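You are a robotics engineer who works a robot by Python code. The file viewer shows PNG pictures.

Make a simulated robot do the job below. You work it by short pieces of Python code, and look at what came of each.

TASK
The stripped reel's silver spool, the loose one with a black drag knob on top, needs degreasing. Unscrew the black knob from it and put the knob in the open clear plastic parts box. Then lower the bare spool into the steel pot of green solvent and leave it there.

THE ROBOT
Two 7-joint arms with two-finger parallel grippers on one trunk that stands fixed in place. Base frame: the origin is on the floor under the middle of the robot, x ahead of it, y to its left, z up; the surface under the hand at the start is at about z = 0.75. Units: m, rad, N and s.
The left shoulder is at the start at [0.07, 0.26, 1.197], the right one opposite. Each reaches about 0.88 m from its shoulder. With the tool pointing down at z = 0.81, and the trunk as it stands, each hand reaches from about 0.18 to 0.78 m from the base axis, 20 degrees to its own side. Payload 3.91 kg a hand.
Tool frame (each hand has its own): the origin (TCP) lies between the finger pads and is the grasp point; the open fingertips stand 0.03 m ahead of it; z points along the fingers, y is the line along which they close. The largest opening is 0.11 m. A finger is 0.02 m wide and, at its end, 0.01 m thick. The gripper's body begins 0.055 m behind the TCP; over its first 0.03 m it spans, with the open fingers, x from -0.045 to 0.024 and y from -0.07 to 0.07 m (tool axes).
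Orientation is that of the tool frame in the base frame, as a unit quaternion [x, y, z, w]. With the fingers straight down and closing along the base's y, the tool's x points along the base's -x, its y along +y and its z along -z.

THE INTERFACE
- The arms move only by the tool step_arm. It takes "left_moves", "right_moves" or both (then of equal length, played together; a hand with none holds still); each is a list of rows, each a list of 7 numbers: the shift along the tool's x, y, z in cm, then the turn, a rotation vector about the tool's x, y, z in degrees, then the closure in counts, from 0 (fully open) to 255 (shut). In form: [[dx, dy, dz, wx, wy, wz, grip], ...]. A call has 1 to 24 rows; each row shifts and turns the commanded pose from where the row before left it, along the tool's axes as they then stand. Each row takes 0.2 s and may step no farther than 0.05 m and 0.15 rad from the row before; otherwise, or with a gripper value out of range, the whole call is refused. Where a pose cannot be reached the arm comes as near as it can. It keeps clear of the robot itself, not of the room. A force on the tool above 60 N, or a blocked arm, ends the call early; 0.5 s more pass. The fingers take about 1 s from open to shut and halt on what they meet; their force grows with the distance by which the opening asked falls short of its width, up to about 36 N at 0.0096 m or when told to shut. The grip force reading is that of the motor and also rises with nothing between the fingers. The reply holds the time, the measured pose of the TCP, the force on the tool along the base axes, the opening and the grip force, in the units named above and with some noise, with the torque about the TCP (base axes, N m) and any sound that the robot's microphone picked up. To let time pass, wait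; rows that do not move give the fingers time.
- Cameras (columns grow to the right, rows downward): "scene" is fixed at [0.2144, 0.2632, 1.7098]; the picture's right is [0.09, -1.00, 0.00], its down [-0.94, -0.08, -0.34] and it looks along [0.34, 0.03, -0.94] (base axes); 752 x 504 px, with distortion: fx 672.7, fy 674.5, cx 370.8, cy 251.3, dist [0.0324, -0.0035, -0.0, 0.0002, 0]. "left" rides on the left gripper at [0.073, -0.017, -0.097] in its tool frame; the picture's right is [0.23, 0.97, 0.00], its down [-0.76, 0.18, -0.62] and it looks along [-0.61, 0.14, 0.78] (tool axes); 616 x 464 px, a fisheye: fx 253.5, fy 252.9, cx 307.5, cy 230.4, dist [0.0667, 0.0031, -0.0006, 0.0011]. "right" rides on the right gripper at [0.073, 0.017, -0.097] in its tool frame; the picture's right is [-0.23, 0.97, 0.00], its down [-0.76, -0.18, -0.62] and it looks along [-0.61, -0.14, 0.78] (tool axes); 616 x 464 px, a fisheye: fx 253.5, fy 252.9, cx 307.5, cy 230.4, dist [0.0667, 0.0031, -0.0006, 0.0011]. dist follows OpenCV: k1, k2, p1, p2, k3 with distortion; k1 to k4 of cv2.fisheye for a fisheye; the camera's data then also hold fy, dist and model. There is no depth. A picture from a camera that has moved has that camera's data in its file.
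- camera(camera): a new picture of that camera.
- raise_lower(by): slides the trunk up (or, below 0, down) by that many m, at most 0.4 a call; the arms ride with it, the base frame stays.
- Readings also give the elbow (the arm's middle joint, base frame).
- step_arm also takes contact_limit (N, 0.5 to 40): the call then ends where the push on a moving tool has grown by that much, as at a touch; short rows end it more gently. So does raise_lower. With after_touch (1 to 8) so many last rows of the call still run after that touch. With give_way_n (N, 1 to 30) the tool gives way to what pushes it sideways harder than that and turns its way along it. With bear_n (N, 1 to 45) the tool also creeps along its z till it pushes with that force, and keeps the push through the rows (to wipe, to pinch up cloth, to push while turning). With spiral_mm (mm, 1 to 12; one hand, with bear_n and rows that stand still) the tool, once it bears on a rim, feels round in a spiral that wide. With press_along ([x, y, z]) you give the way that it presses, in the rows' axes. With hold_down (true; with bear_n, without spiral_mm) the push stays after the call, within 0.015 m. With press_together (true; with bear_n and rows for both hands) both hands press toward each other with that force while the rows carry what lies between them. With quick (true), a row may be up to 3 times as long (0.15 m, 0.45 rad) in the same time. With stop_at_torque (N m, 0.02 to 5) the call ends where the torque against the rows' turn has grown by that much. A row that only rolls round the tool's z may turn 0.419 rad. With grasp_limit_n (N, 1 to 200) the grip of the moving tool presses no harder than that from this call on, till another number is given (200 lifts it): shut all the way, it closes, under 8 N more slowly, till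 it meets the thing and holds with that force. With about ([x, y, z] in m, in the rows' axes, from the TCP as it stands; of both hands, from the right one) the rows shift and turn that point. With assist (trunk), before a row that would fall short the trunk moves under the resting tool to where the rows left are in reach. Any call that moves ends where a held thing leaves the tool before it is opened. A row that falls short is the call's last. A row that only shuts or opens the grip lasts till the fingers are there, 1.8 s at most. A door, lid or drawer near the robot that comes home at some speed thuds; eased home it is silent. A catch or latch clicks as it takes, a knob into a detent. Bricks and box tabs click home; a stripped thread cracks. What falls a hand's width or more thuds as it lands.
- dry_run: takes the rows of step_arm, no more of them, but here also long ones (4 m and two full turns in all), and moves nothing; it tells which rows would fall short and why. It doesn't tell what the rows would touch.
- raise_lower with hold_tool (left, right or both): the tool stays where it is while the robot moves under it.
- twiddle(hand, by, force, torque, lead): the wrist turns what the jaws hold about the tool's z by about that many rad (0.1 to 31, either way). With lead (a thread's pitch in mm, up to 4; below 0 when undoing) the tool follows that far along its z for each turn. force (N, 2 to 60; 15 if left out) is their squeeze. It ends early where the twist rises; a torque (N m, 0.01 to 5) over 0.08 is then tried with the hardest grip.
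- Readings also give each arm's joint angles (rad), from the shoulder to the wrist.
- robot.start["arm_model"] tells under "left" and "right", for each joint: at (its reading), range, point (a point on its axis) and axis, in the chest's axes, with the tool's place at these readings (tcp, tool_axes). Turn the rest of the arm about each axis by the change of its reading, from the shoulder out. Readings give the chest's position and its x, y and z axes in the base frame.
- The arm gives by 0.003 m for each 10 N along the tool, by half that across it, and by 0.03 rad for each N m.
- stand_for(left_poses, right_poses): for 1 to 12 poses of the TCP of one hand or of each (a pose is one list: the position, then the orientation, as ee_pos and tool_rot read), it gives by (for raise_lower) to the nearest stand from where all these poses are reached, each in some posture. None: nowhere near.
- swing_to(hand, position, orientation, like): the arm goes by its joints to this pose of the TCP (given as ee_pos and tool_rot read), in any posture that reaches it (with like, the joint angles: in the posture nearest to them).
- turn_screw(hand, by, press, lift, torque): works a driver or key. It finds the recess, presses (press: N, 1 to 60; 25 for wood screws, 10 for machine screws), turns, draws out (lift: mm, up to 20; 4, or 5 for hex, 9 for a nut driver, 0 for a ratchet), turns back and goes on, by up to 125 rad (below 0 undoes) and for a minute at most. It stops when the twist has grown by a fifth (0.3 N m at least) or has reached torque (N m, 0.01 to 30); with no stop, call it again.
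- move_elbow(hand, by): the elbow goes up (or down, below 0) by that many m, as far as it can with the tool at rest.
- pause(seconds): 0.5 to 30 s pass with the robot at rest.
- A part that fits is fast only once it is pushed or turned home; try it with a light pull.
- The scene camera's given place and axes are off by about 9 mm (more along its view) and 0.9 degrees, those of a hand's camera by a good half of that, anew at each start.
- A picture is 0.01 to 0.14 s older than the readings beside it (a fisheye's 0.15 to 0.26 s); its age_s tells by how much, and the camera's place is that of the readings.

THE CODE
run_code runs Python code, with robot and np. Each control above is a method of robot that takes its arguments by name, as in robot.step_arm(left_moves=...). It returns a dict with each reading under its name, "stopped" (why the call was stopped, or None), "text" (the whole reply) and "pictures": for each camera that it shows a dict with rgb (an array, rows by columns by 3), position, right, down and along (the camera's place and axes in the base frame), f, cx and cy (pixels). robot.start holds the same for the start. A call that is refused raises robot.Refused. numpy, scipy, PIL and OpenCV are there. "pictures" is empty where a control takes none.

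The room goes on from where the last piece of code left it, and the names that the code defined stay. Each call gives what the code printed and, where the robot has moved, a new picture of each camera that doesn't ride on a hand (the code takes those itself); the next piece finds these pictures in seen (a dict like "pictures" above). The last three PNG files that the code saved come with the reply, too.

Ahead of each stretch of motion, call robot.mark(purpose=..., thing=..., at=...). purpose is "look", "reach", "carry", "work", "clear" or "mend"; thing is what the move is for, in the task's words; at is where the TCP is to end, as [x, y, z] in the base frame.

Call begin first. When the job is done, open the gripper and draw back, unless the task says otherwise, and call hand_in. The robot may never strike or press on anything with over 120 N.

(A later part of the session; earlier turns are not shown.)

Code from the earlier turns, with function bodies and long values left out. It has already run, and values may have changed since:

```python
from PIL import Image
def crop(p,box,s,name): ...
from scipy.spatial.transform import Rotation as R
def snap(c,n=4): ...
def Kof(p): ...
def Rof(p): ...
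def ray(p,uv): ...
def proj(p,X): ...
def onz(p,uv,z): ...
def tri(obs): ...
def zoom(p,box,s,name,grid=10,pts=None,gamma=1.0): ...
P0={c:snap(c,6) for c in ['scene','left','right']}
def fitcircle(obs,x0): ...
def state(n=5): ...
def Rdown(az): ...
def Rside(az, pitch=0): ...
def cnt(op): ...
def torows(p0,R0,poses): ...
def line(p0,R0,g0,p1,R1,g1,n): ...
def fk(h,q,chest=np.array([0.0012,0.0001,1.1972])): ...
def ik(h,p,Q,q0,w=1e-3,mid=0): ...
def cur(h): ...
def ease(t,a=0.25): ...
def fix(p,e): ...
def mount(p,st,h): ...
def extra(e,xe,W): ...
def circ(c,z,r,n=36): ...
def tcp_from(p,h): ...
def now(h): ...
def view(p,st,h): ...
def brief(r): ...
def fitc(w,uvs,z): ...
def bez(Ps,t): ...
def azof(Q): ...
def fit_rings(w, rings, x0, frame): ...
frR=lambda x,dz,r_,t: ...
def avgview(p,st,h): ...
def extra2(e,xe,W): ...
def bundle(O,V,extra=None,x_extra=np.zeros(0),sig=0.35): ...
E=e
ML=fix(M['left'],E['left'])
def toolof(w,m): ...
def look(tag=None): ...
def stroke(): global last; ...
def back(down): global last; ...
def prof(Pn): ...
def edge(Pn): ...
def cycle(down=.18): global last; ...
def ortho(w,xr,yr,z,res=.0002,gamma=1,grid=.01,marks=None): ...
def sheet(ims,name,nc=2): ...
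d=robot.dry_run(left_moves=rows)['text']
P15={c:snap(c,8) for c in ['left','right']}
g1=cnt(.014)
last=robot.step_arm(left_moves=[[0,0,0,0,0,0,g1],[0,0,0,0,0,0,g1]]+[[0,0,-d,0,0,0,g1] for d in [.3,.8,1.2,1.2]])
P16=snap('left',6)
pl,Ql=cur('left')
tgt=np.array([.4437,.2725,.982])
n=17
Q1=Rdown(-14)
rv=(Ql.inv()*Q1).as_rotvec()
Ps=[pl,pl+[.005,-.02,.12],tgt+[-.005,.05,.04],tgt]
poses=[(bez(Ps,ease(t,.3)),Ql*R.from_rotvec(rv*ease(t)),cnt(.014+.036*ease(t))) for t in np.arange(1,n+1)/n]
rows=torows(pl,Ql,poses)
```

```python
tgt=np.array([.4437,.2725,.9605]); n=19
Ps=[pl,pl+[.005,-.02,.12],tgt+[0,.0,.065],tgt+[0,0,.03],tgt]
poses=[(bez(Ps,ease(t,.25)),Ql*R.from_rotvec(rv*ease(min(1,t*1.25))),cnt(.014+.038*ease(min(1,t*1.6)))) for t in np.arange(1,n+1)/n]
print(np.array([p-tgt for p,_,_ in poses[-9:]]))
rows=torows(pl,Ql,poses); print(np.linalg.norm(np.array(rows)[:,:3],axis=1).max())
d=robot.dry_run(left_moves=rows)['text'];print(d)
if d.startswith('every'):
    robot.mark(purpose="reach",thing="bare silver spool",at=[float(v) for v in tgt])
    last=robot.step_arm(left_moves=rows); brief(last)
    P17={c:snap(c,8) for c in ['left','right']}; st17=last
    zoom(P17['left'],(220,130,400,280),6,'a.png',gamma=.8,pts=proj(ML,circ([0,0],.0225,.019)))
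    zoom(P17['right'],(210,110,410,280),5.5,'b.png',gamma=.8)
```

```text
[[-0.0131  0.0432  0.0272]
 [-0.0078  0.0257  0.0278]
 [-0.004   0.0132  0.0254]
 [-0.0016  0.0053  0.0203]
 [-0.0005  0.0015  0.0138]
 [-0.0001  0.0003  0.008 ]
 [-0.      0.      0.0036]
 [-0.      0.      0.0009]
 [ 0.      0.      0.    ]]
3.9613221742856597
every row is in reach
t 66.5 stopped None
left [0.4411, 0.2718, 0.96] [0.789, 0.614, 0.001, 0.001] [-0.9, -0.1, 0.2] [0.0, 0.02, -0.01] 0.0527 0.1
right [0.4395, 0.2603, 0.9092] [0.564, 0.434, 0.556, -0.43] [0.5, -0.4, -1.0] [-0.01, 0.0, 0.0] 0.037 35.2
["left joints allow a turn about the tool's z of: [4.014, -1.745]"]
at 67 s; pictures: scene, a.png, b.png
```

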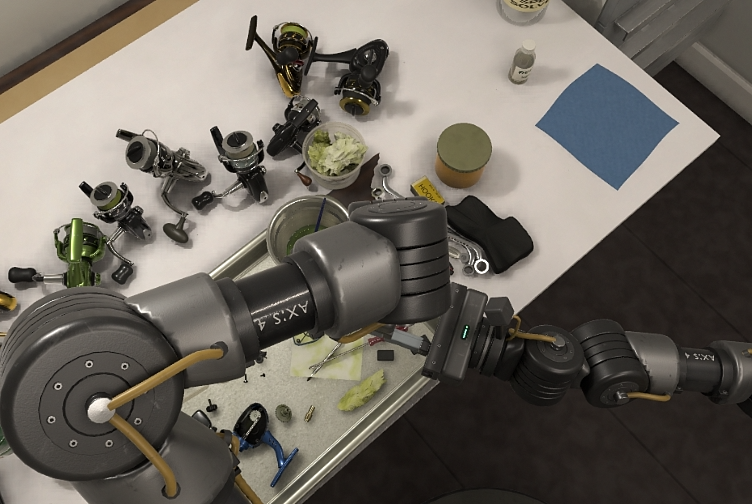

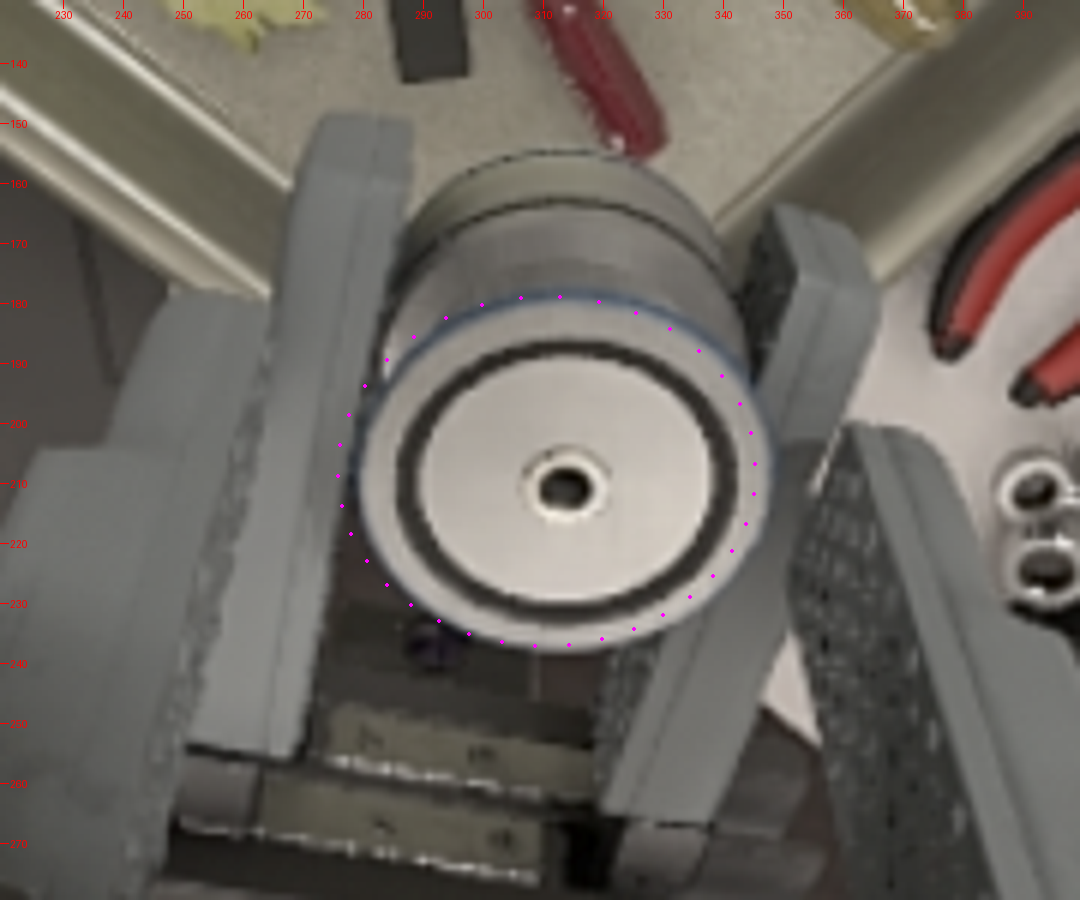

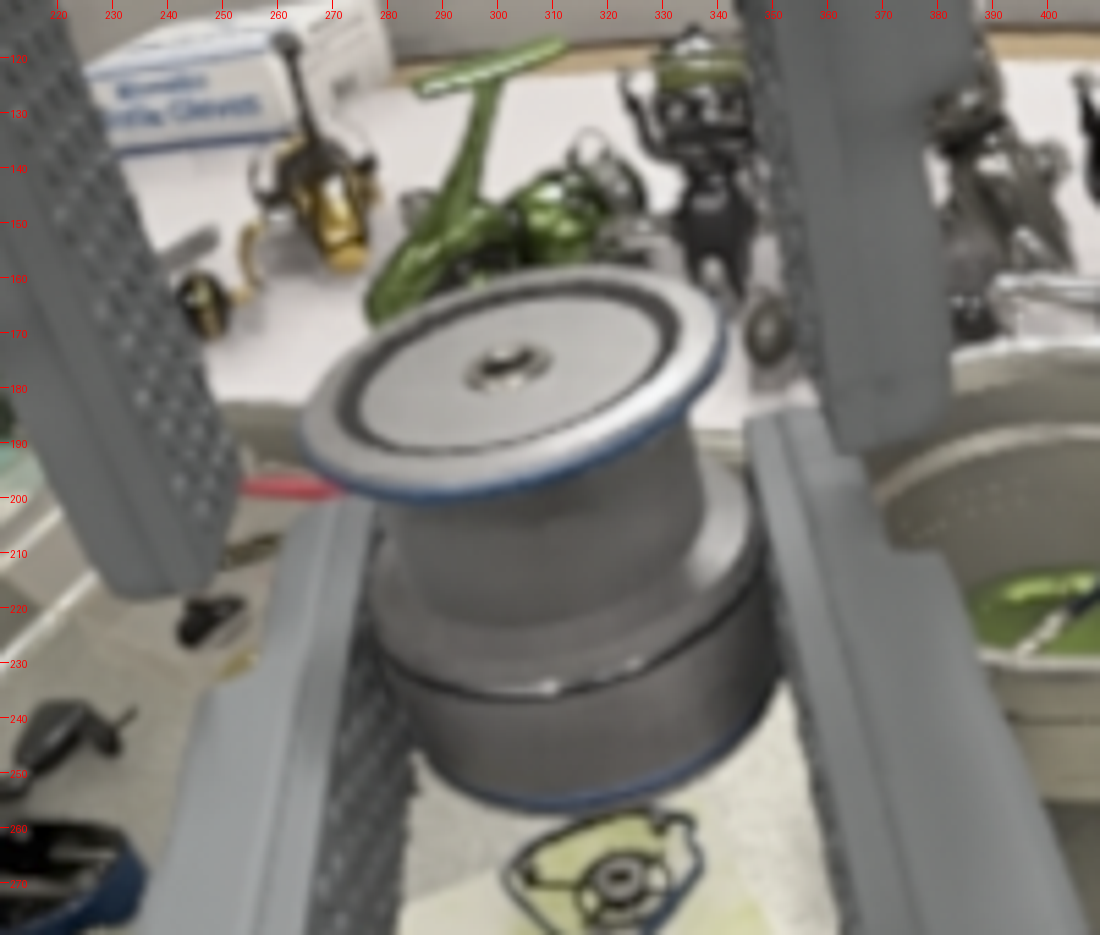

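```python
print(fitc(ML,[(278.3,209),(348.7,208),(313,177.7),(313,238.3),(289,187),(338,187),(289,229.5),(338,229)],.0225))
last=robot.step_arm(left_moves=[[-.03,.13,0,0,0,0,cnt(.047)]]+[[0,0,0,0,0,0,cnt(o)] for o in [.042,.037,.032,0,0,0]]); brief(last)
P18={c:snap(c,8) for c in ['left','right']}; st18=last
zoom(P18['left'],(220,130,400,280),6,'a.png',gamma=.8,pts=proj(ML,circ([0,0],.0225,.019)))
zoom(P18['right'],(210,110,410,280),5.5,'b.png',gamma=.8)
```

```text
[0.0002 0.0015 0.0194]
t 68.2 stopped None
left [0.443, 0.2712, 0.9571] [0.79, 0.614, 0.001, 0.0] [-0.8, -0.9, -0.1] [-0.01, 0.02, -0.03] 0.0362 35.2
right [0.4398, 0.2603, 0.909] [0.564, 0.433, 0.556, -0.429] [0.9, 0.4, -0.6] [-0.02, 0.03, 0.01] 0.037 34.9
["left joints allow a turn about the tool's z of: [4.014, -1.745]"]
at 68 s; pictures: scene, a.png, b.png
```

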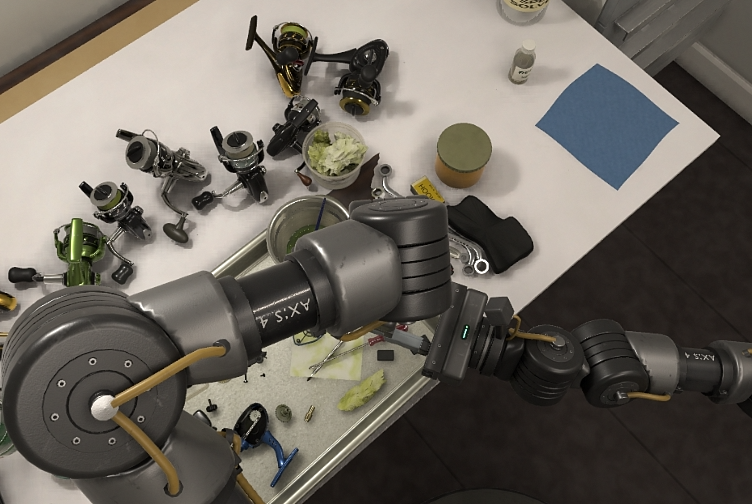

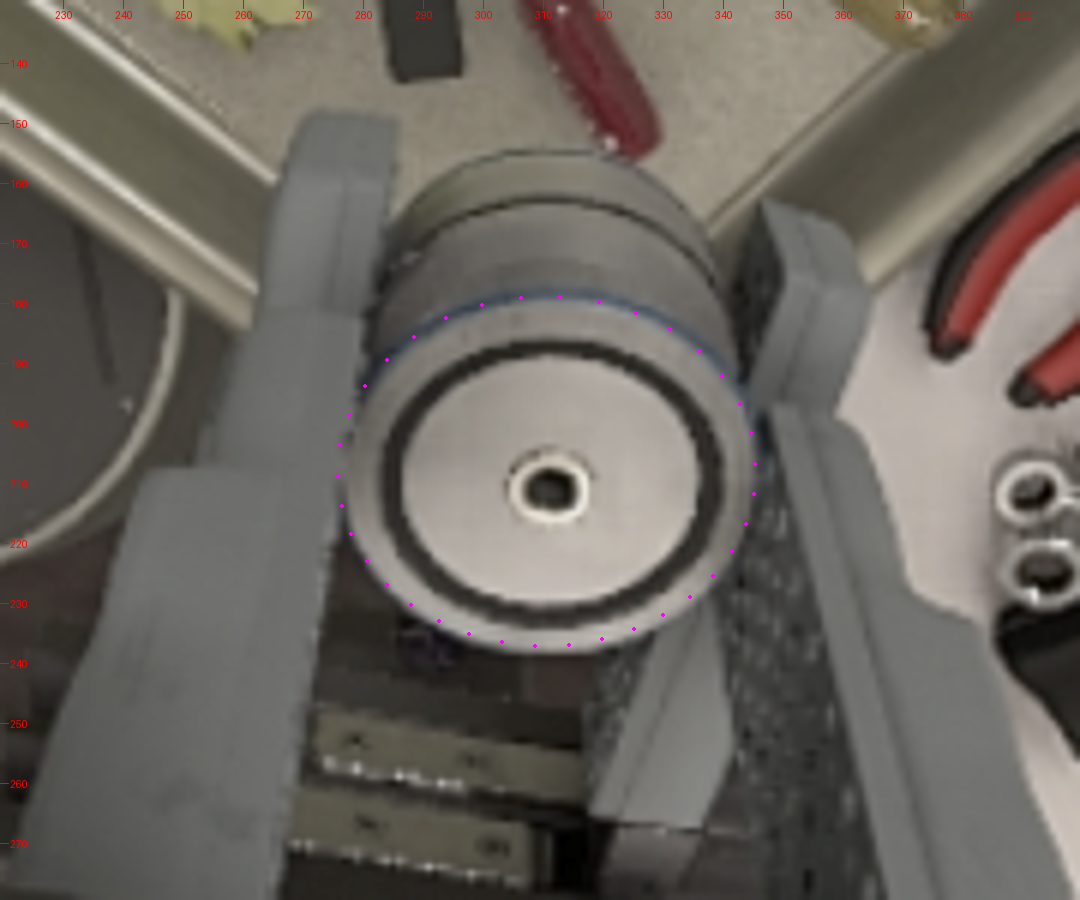

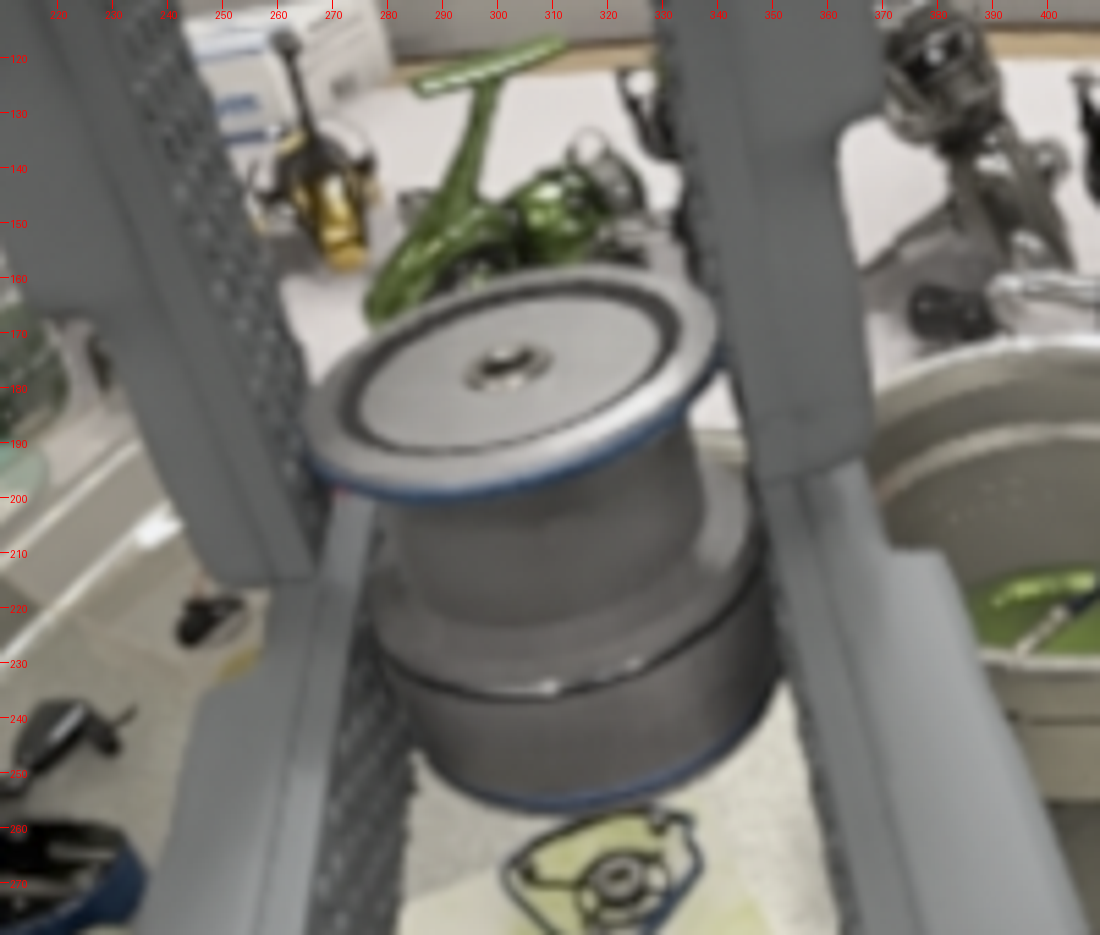

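```python
pl,Ql=cur('left');pr,Qr=cur('right')
prt=pr+Qr.apply([0,0,-.08])
robot.mark(purpose="clear",thing="bare silver spool",at=[float(v) for v in prt])
rr=[[0,0,0,0,0,0,cnt(.056)]]+torows(pr,Qr,line(pr,Qr,cnt(.056),prt,Qr,cnt(.09),6))
last=robot.step_arm(right_moves=rr); brief(last)
pl,Ql=cur('left')
tgt=np.array([.5662,.3599,.861]); n=16
Q1=Rdown(-14); rv=(Ql.inv()*Q1).as_rotvec()
Ps=[pl,pl+[.05,.04,0],tgt+[0,0,.085],tgt+[0,0,.05],tgt]
poses=[(bez(Ps,ease(t,.3)),Ql*R.from_rotvec(rv*ease(t)),255) for t in np.arange(1,n+1)/n]
print(np.array([p-tgt for p,_,_ in poses[-9:]]))
rows=torows(pl,Ql,poses)
d=robot.dry_run(left_moves=rows+[[0,0,2.6,0,0,0,255]]*2)['text'];print(d)
if d.startswith('every') and .034<last['left_opening']<.038:
    robot.mark(purpose="carry",thing="bare silver spool, into the steel pot of green solvent",at=[.567,.363,.813])
    last=robot.step_arm(left_moves=rows); brief(last); print(last['left_joint angles'])
    P19={c:snap(c,10) for c in ['left','right']}; st19=last
    zoom(P19['left'],(200,60,420,260),5.4,'a.png',gamma=.8)
    zoom(P19['right'],(320,110,450,250),8,'b.png',gamma=.8)
```

```text
t 70.6 stopped None
left [0.4431, 0.2715, 0.9568] [0.789, 0.614, 0.001, 0.0] [0.2, -0.7, 0.4] [-0.04, 0.01, -0.05] 0.0362 35.6
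right [0.4195, 0.1838, 0.912] [0.566, 0.432, 0.557, -0.428] [0.5, -0.3, -0.9] [0.06, -0.03, 0.0] 0.0904 0.0
["right joints allow a turn about the tool's z of: [5.236, -1.047]"]
[[-0.026  -0.0176  0.0743]
 [-0.0154 -0.0104  0.0651]
 [-0.0079 -0.0053  0.054 ]
 [-0.0032 -0.0021  0.0412]
 [-0.0009 -0.0006  0.0277]
 [-0.0002 -0.0001  0.0161]
 [-0.     -0.      0.0073]
 [-0.     -0.      0.0019]
 [ 0.      0.      0.    ]]
every row is in reach
t 74.1 stopped None
left [0.5663, 0.359, 0.8625] [0.789, 0.614, 0.001, 0.0] [0.0, 0.6, 0.0] [0.03, -0.01, -0.06] 0.0362 35.5
right [0.4196, 0.1837, 0.9118] [0.565, 0.433, 0.556, -0.429] [0.0, 0.8, 0.0] [0.01, 0.01, -0.04] 0.0904 0.1
["left joints allow a turn about the tool's z of: [3.665, -2.443]"]
[-0.96, 2.545, 0.763, 1.595, -1.124, 0.48, 0.654]
at 74 s; pictures: scene, a.png, b.png
```

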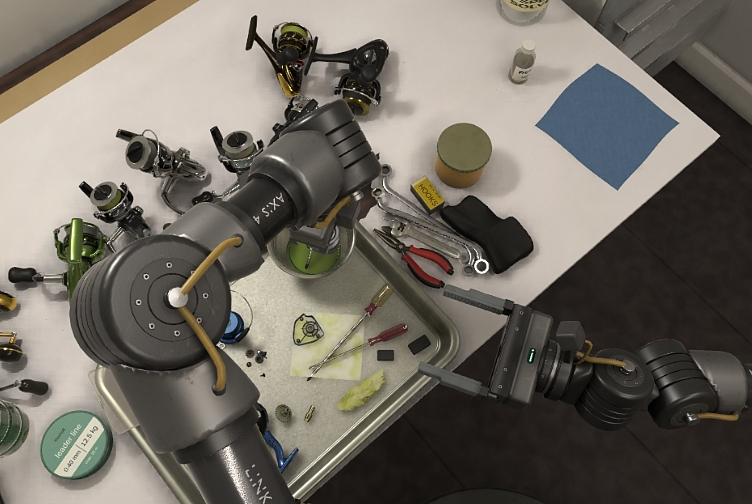

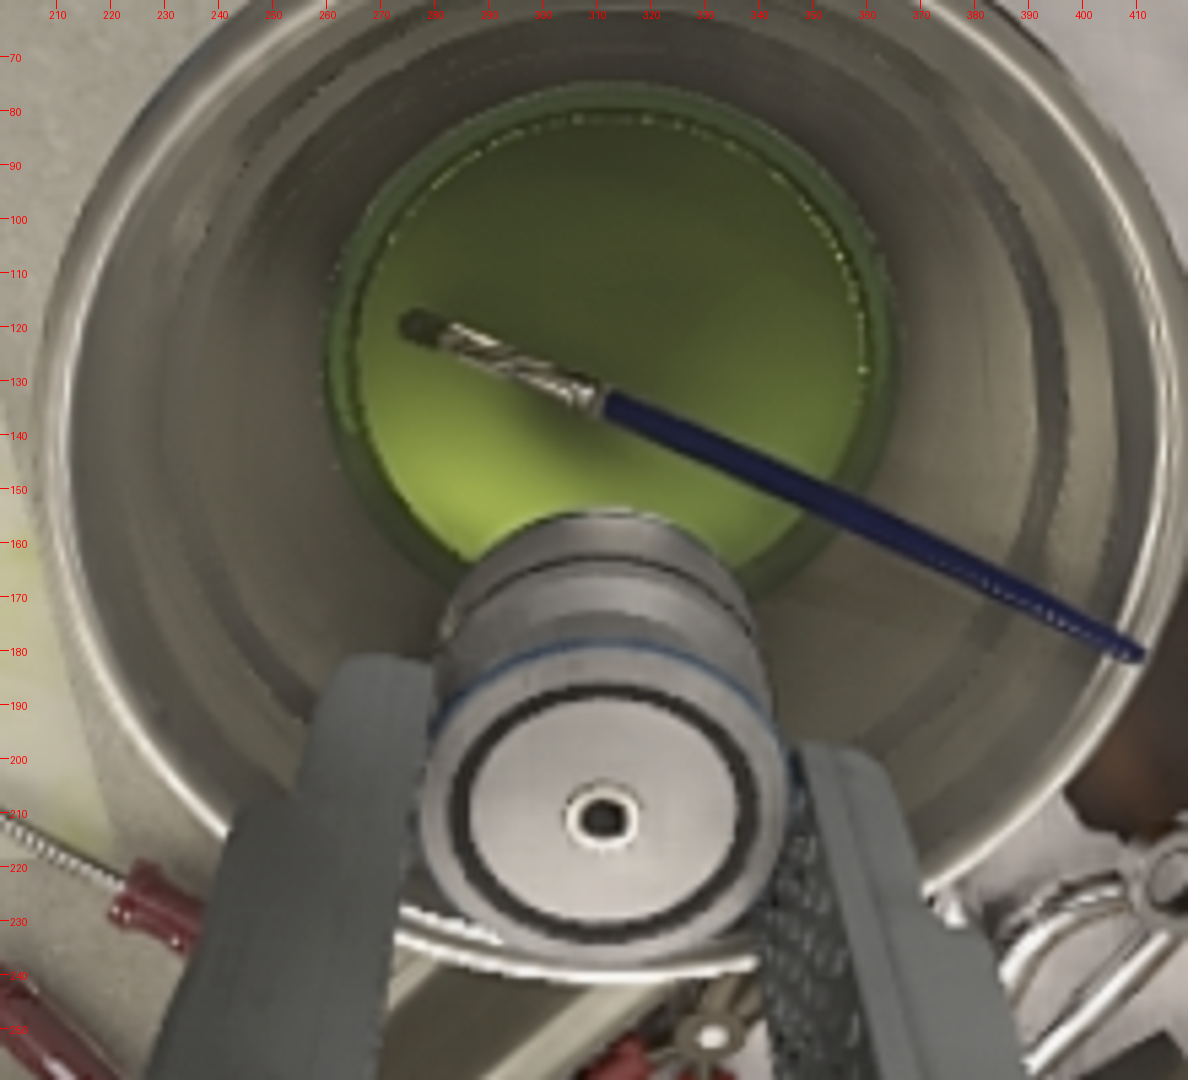

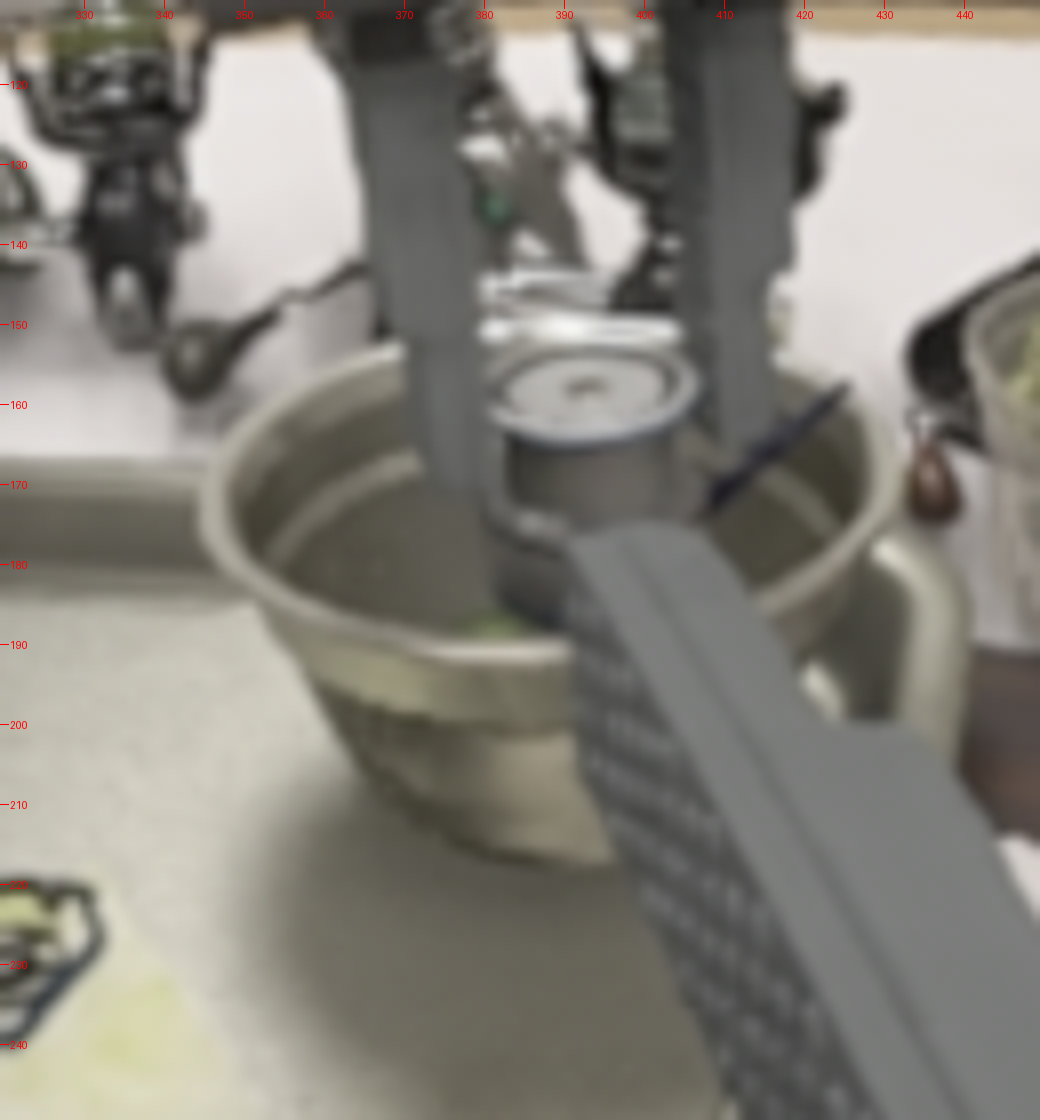

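```python
w=fix(avgview(P19['left'],st19,'left'),E['left']); pt,Qt=toolof(w,ML); print(pt,Qt.apply([0,0,1]),azof(Qt))
def rel(p): return Rdown(-14).inv().apply(np.array(p)-pt)
a=fitc(w,[(259.3,128),(366,124),(313,74.3),(274,91),(352,91),(272,160),(352,159)],.7605);print('liq',a,rel([*a[:2],.7605]))
a=fitc(w,[(265,127),(360.5,124),(313,80.3),(279,94),(347,94),(277,155.5),(345,157.5)],.755);print('floor',a,rel([*a[:2],.755]))
a=fitc(w,[(212.5,135),(413.5,135),(233,80),(393,77),(223,183),(398,196),(275,227)],.817);print('rim in',a,rel([*a[:2],.817]))
a=fitc(w,[(233,135),(391.5,135),(248,92),(375,92),(246,178),(376,180)],.797);print('step',a,rel([*a[:2],.797]))
for u,z in [((273.7,118.5),.759),((311,134),.7787),((410.5,181),.8219)]: print(onz(w,u,z),rel(onz(w,u,z)))
print('brush width',np.linalg.norm(onz(w,(341,143),.792)-onz(w,(338.6,149),.792)))
print('spool base',fitc(ML,[(311,153.5),(295,157.7),(327,157.7),(287,164.5),(335,164.5)],.058),'skirt',fitc(ML,[(311,162.5),(295,166.5),(327,166.5),(283,177),(339,177.5)],.0435),'lip',fitc(ML,[(276.5,210),(346,208),(311,177.7),(311,238.3)],.0215))
```

```text
[0.5663 0.359  0.8621] [ 0.0021  0.0011 -1.    ] -14.213057591764297
liq [0.5691 0.3821 0.0412] [ 0.0231 -0.0029  0.1016]
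floor [0.5693 0.3815 0.0374] [ 0.0225 -0.0025  0.1071]
rim in [0.5693 0.3831 0.0595] [ 0.0241 -0.0029  0.0451]
step [0.5682 0.3816 0.0515] [ 0.0224 -0.0036  0.0651]
[0.5397 0.3912 0.759 ] [ 0.0248 -0.0336  0.1031]
[0.5677 0.3835 0.7787] [ 0.0241 -0.0046  0.0834]
[0.6273 0.3681 0.8219] [0.0236 0.0571 0.0402]
brush width 0.004490291657702711
spool base [-0.0002  0.0006  0.0196] skirt [-0.0003  0.0004  0.0195] lip [0.0006 0.0002 0.0192]
at 74 s; pictures: none, as the robot has not moved
```

```python
dz=np.cumsum([.003]+[.005]*6+[.003,.002,.002,.002]+[.0012]*10)
sx=np.interp(dz,[0,.014,.038,.044,.048],[0,.0014,.0016,.003,.004]); sy=np.interp(dz,[0,.014],[0,-.001])
pl,Ql=cur('left')
rows=torows(pl,Ql,[(pl+Ql.apply([a,b,c_]),Ql,255) for a,b,c_ in zip(sx,sy,dz)])
print(len(rows),dz[-1],robot.dry_run(left_moves=rows)['text'])
last=robot.step_arm(left_moves=rows,contact_limit=2.5); brief(last); print(last['left_joint angles'])
P20={c:snap(c,10) for c in ['left','right']}; st20=last
zoom(P20['left'],(170,70,450,300),4.3,'a.png',gamma=.8)
zoom(P20['right'],(320,110,450,250),8,'b.png',gamma=.8)
```

```text
21 0.054000000000000006 every row is in reach
t 78.6 stopped stopped in row 20 (left hand): the force on the tool changed by as much as was asked; the commanded pose now lies on the row's line, as far along as the tool got
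left [0.5668, 0.3646, 0.8137] [0.789, 0.614, 0.001, 0.0] [0.0, -0.6, -0.3] [-0.01, -0.02, 0.03] 0.0362 35.9
right [0.4195, 0.1836, 0.9117] [0.566, 0.433, 0.556, -0.428] [0.8, -0.8, 0.5] [0.02, -0.02, 0.01] 0.0904 0.1
["left joints allow a turn about the tool's z of: [3.665, -2.269]", "stopped in row 20 (left hand): the force on the tool changed by as much as was asked; the commanded pose now lies on the row's line, as far along as the tool got"]
[-1.047, 2.529, 0.742, 1.602, -1.051, 0.403, 0.67]
at 79 s; pictures: scene, a.png, b.png
```

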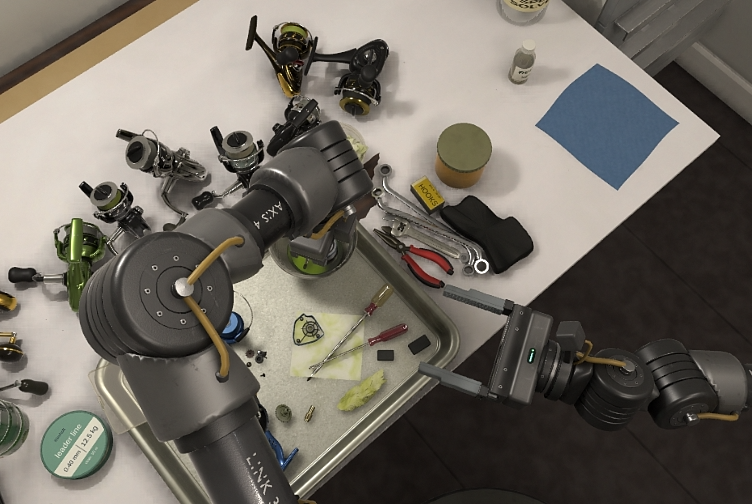

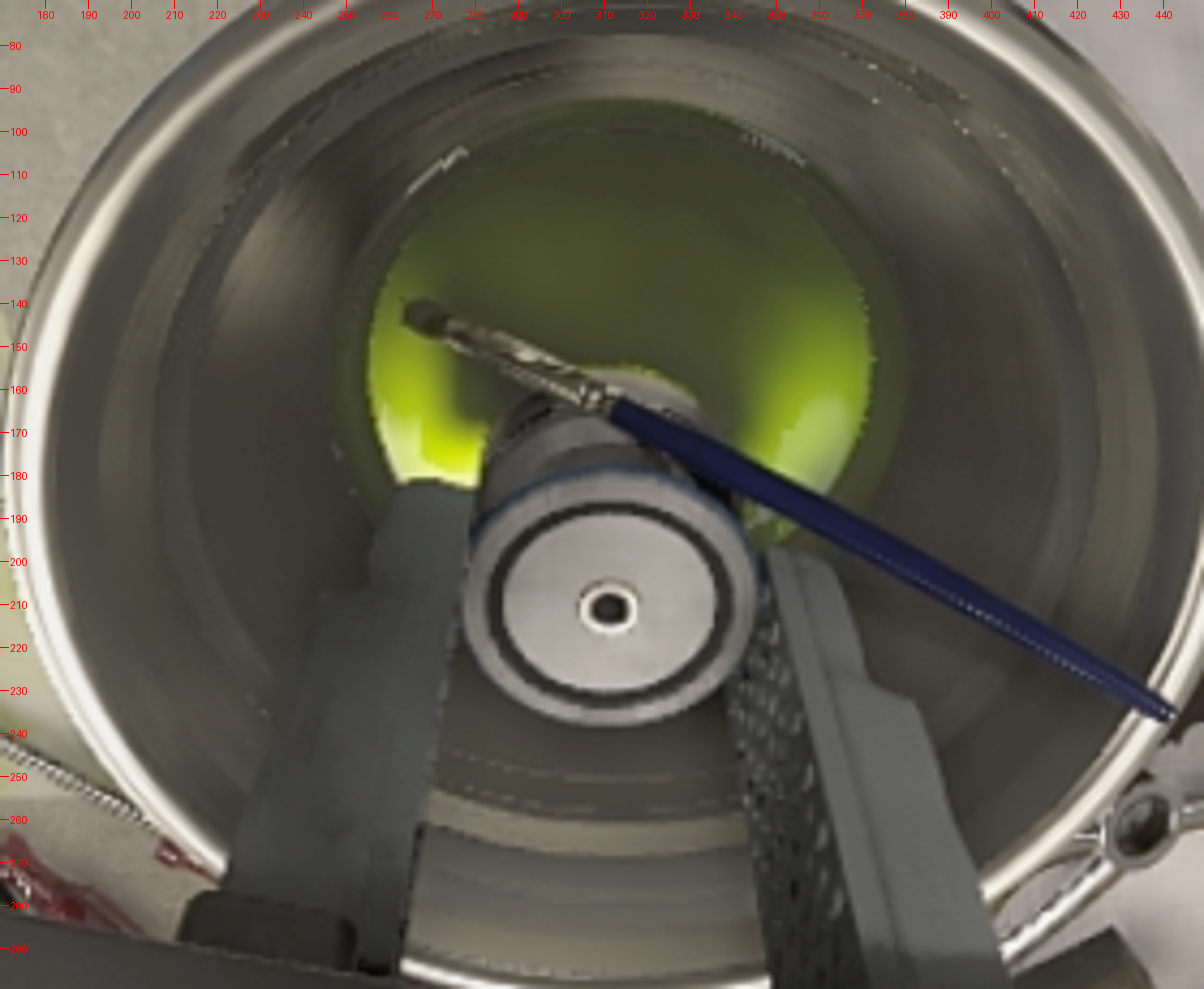

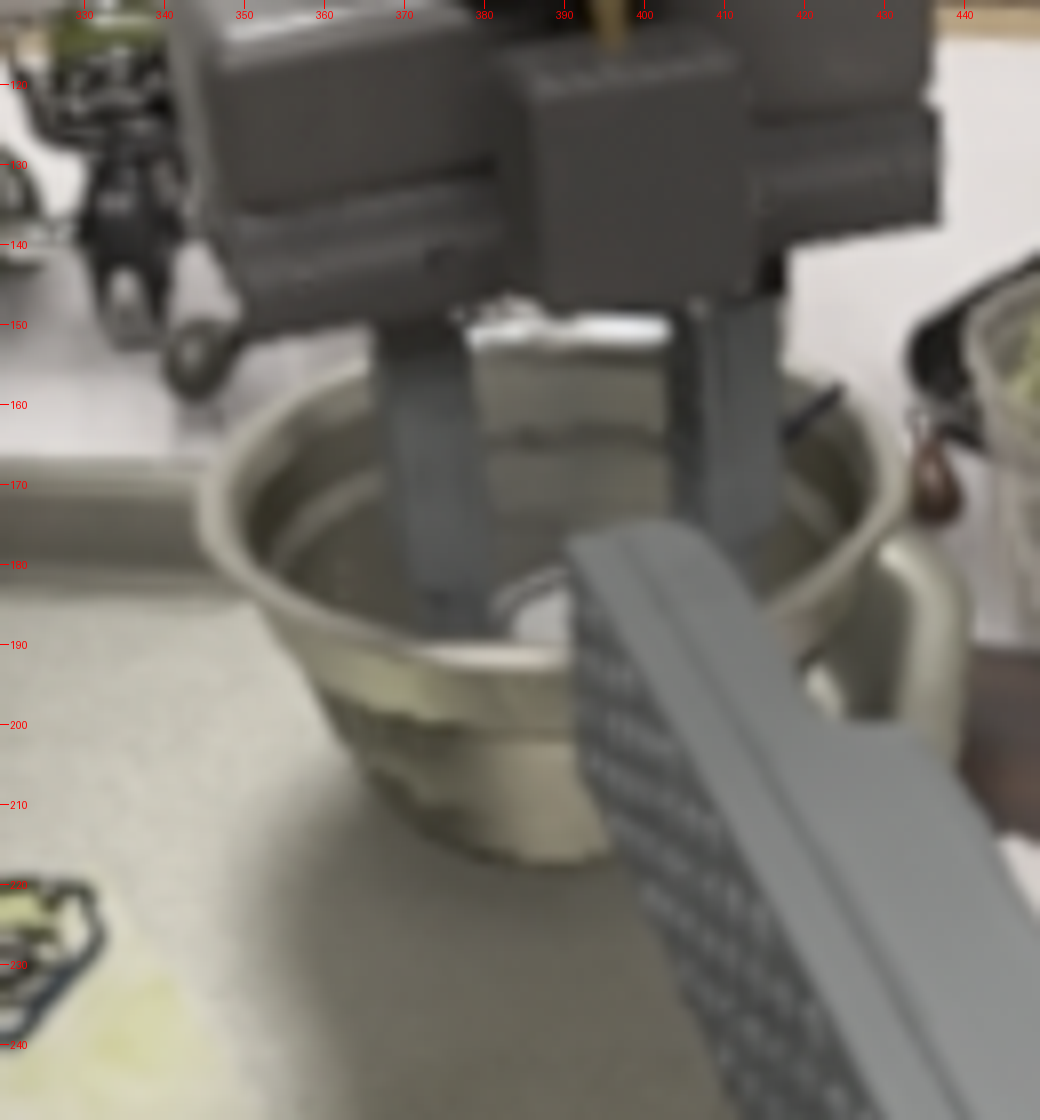

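```python
pl,Ql=cur('left'); g1=cnt(.046); tgt=np.array([.50,.48,1.0]); n=16
Ps=[pl,pl+[0,0,.06],pl+[0,0,.12],pl+[0,.01,.17],tgt]
poses=[(pl,Ql,g1),(pl,Ql,g1)]
for t in np.arange(1,n+1)/n:
    p=bez(Ps,ease(t,.35)); poses.append((p,Ql,cnt(np.interp(p[2]-pl[2],[.07,.18],[.046,.11]))))
print(np.array([p-pl for p,_,_ in poses[:10]]))
rows=torows(pl,Ql,poses)
d=robot.dry_run(left_moves=rows)['text'];print(d)
if d.startswith('every'):
    robot.mark(purpose="clear",thing="bare silver spool",at=[float(v) for v in tgt])
    last=robot.step_arm(left_moves=rows); brief(last)
    P21={c:snap(c,8) for c in ['scene','left','right']}
    zoom(P21['left'],(0,0,616,464),2,'a.png',50,gamma=.8)
    ims=[Image.fromarray(Pn['scene']['rgb']).crop((80,170,480,500)).resize((800,660),Image.BICUBIC) for Pn in [P0,P21]]
    sheet(ims,'b.png')
    zoom(P21['right'],(190,110,450,260),4.5,'c.png',gamma=.8)
```

```text
[[ 0.      0.      0.    ]
 [ 0.      0.      0.    ]
 [-0.      0.      0.0021]
 [-0.      0.      0.0082]
 [-0.      0.      0.0185]
 [-0.      0.0001  0.0329]
 [-0.0001  0.0006  0.0511]
 [-0.0006  0.0018  0.0726]
 [-0.0018  0.0046  0.0939]
 [-0.0042  0.0097  0.1141]]
every row is in reach
t 83.0 stopped None
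left [0.4991, 0.4796, 1.0009] [0.79, 0.614, 0.001, 0.001] [0.3, -0.6, -0.2] [0.01, 0.02, 0.03] 0.1102 0.1
right [0.4195, 0.1836, 0.9118] [0.564, 0.433, 0.556, -0.43] [0.0, -0.2, 0.2] [0.03, -0.02, -0.04] 0.0904 0.1
["left joints allow a turn about the tool's z of: [3.316, -2.793]"]
at 83 s; pictures: scene, a.png, b.png, c.png
```

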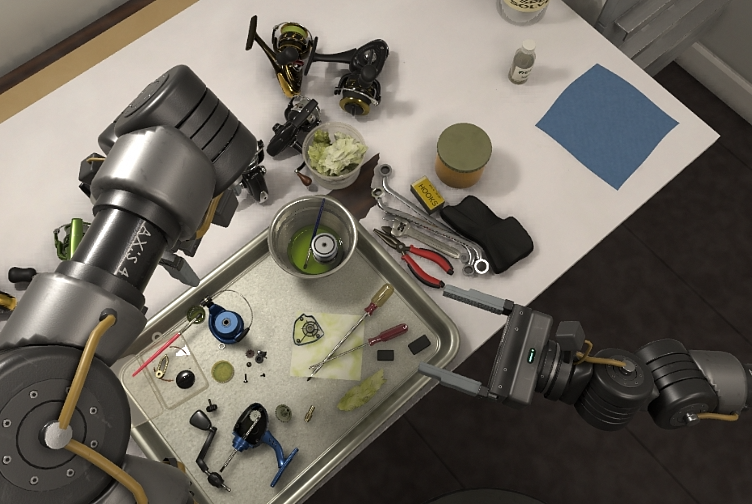

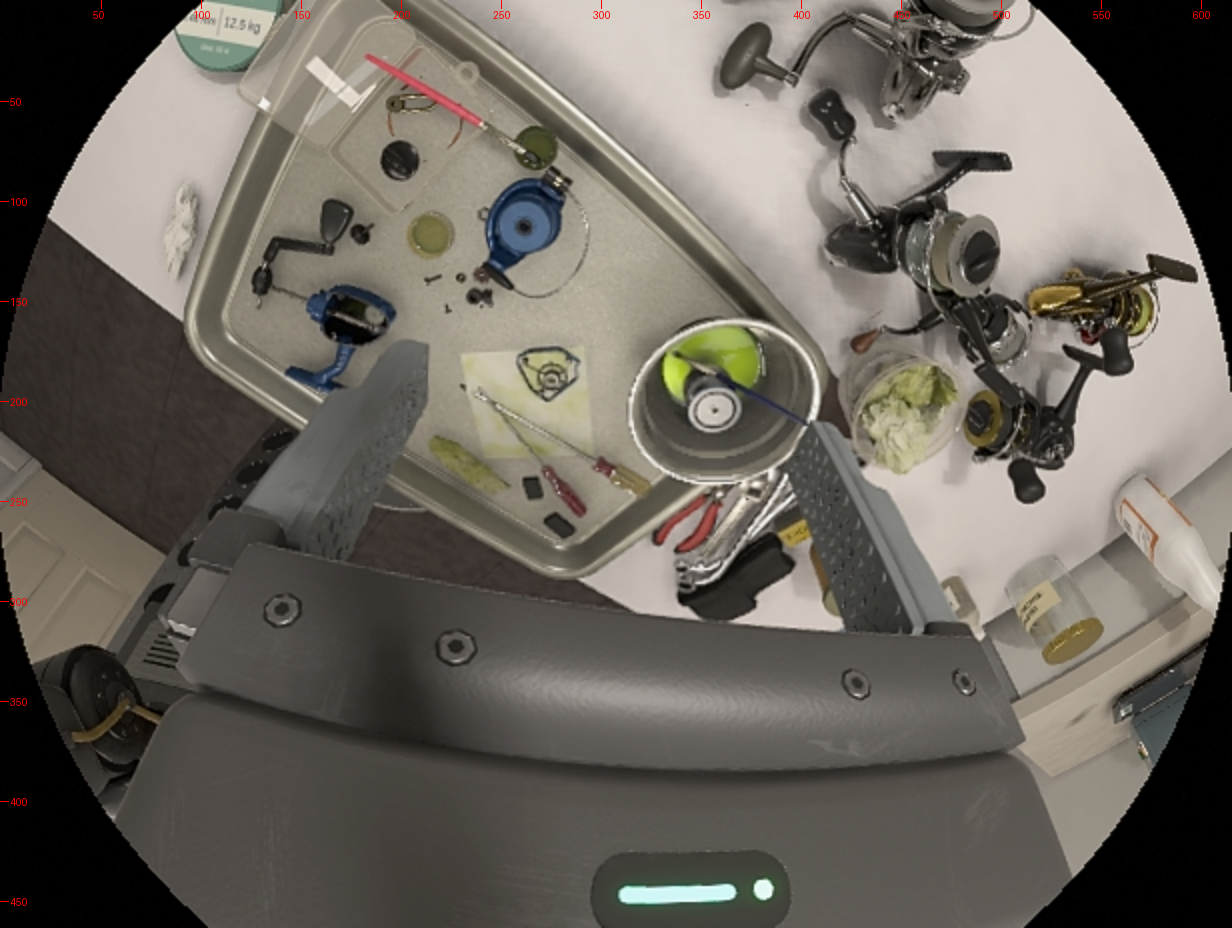

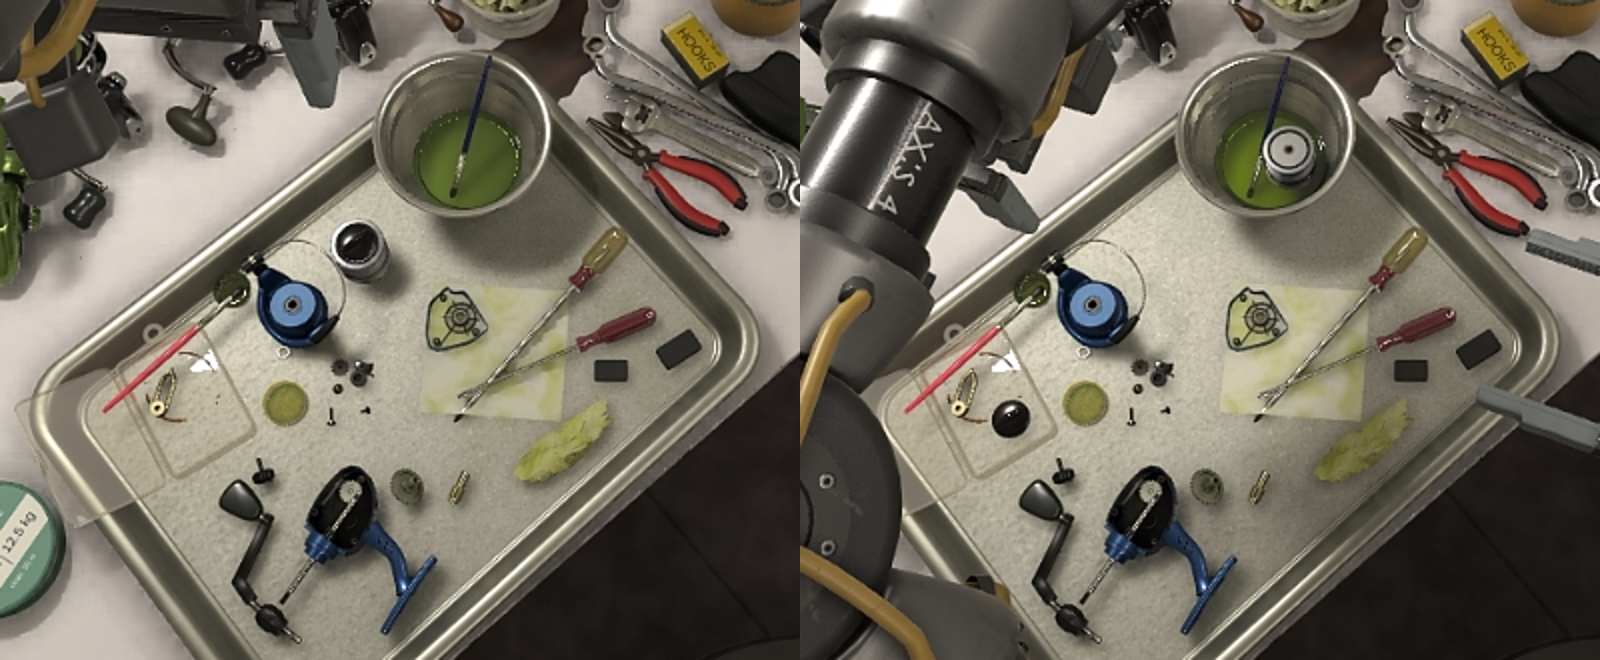

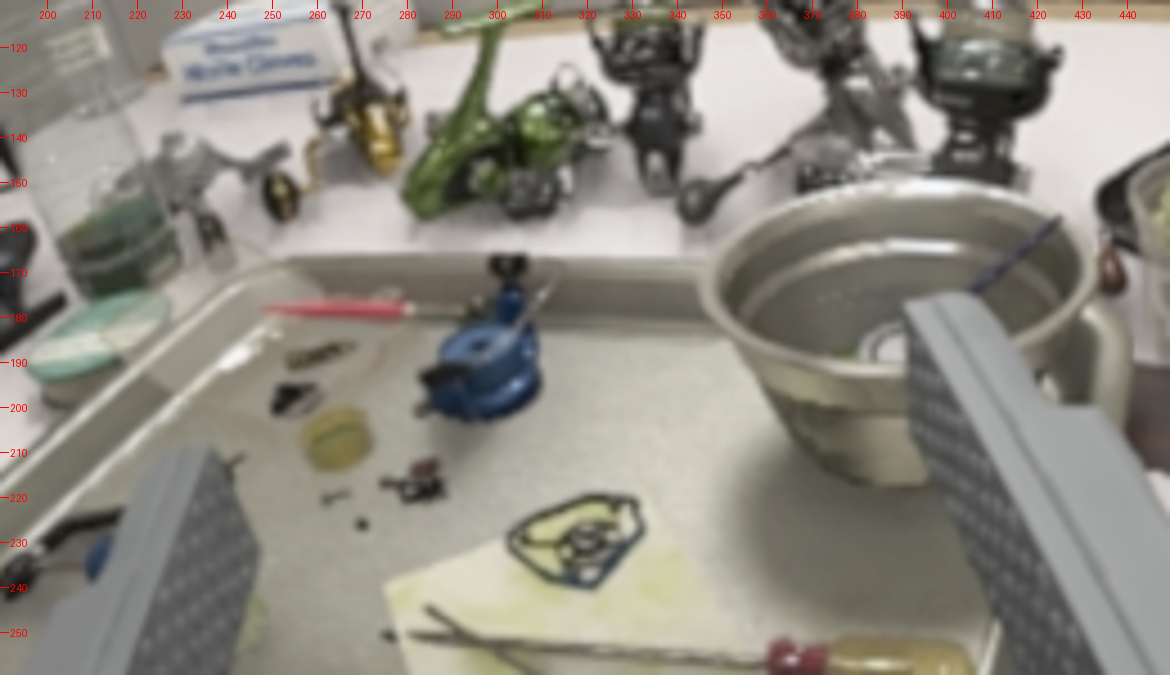

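Request:
hand_in()

```text
Handed in.
```

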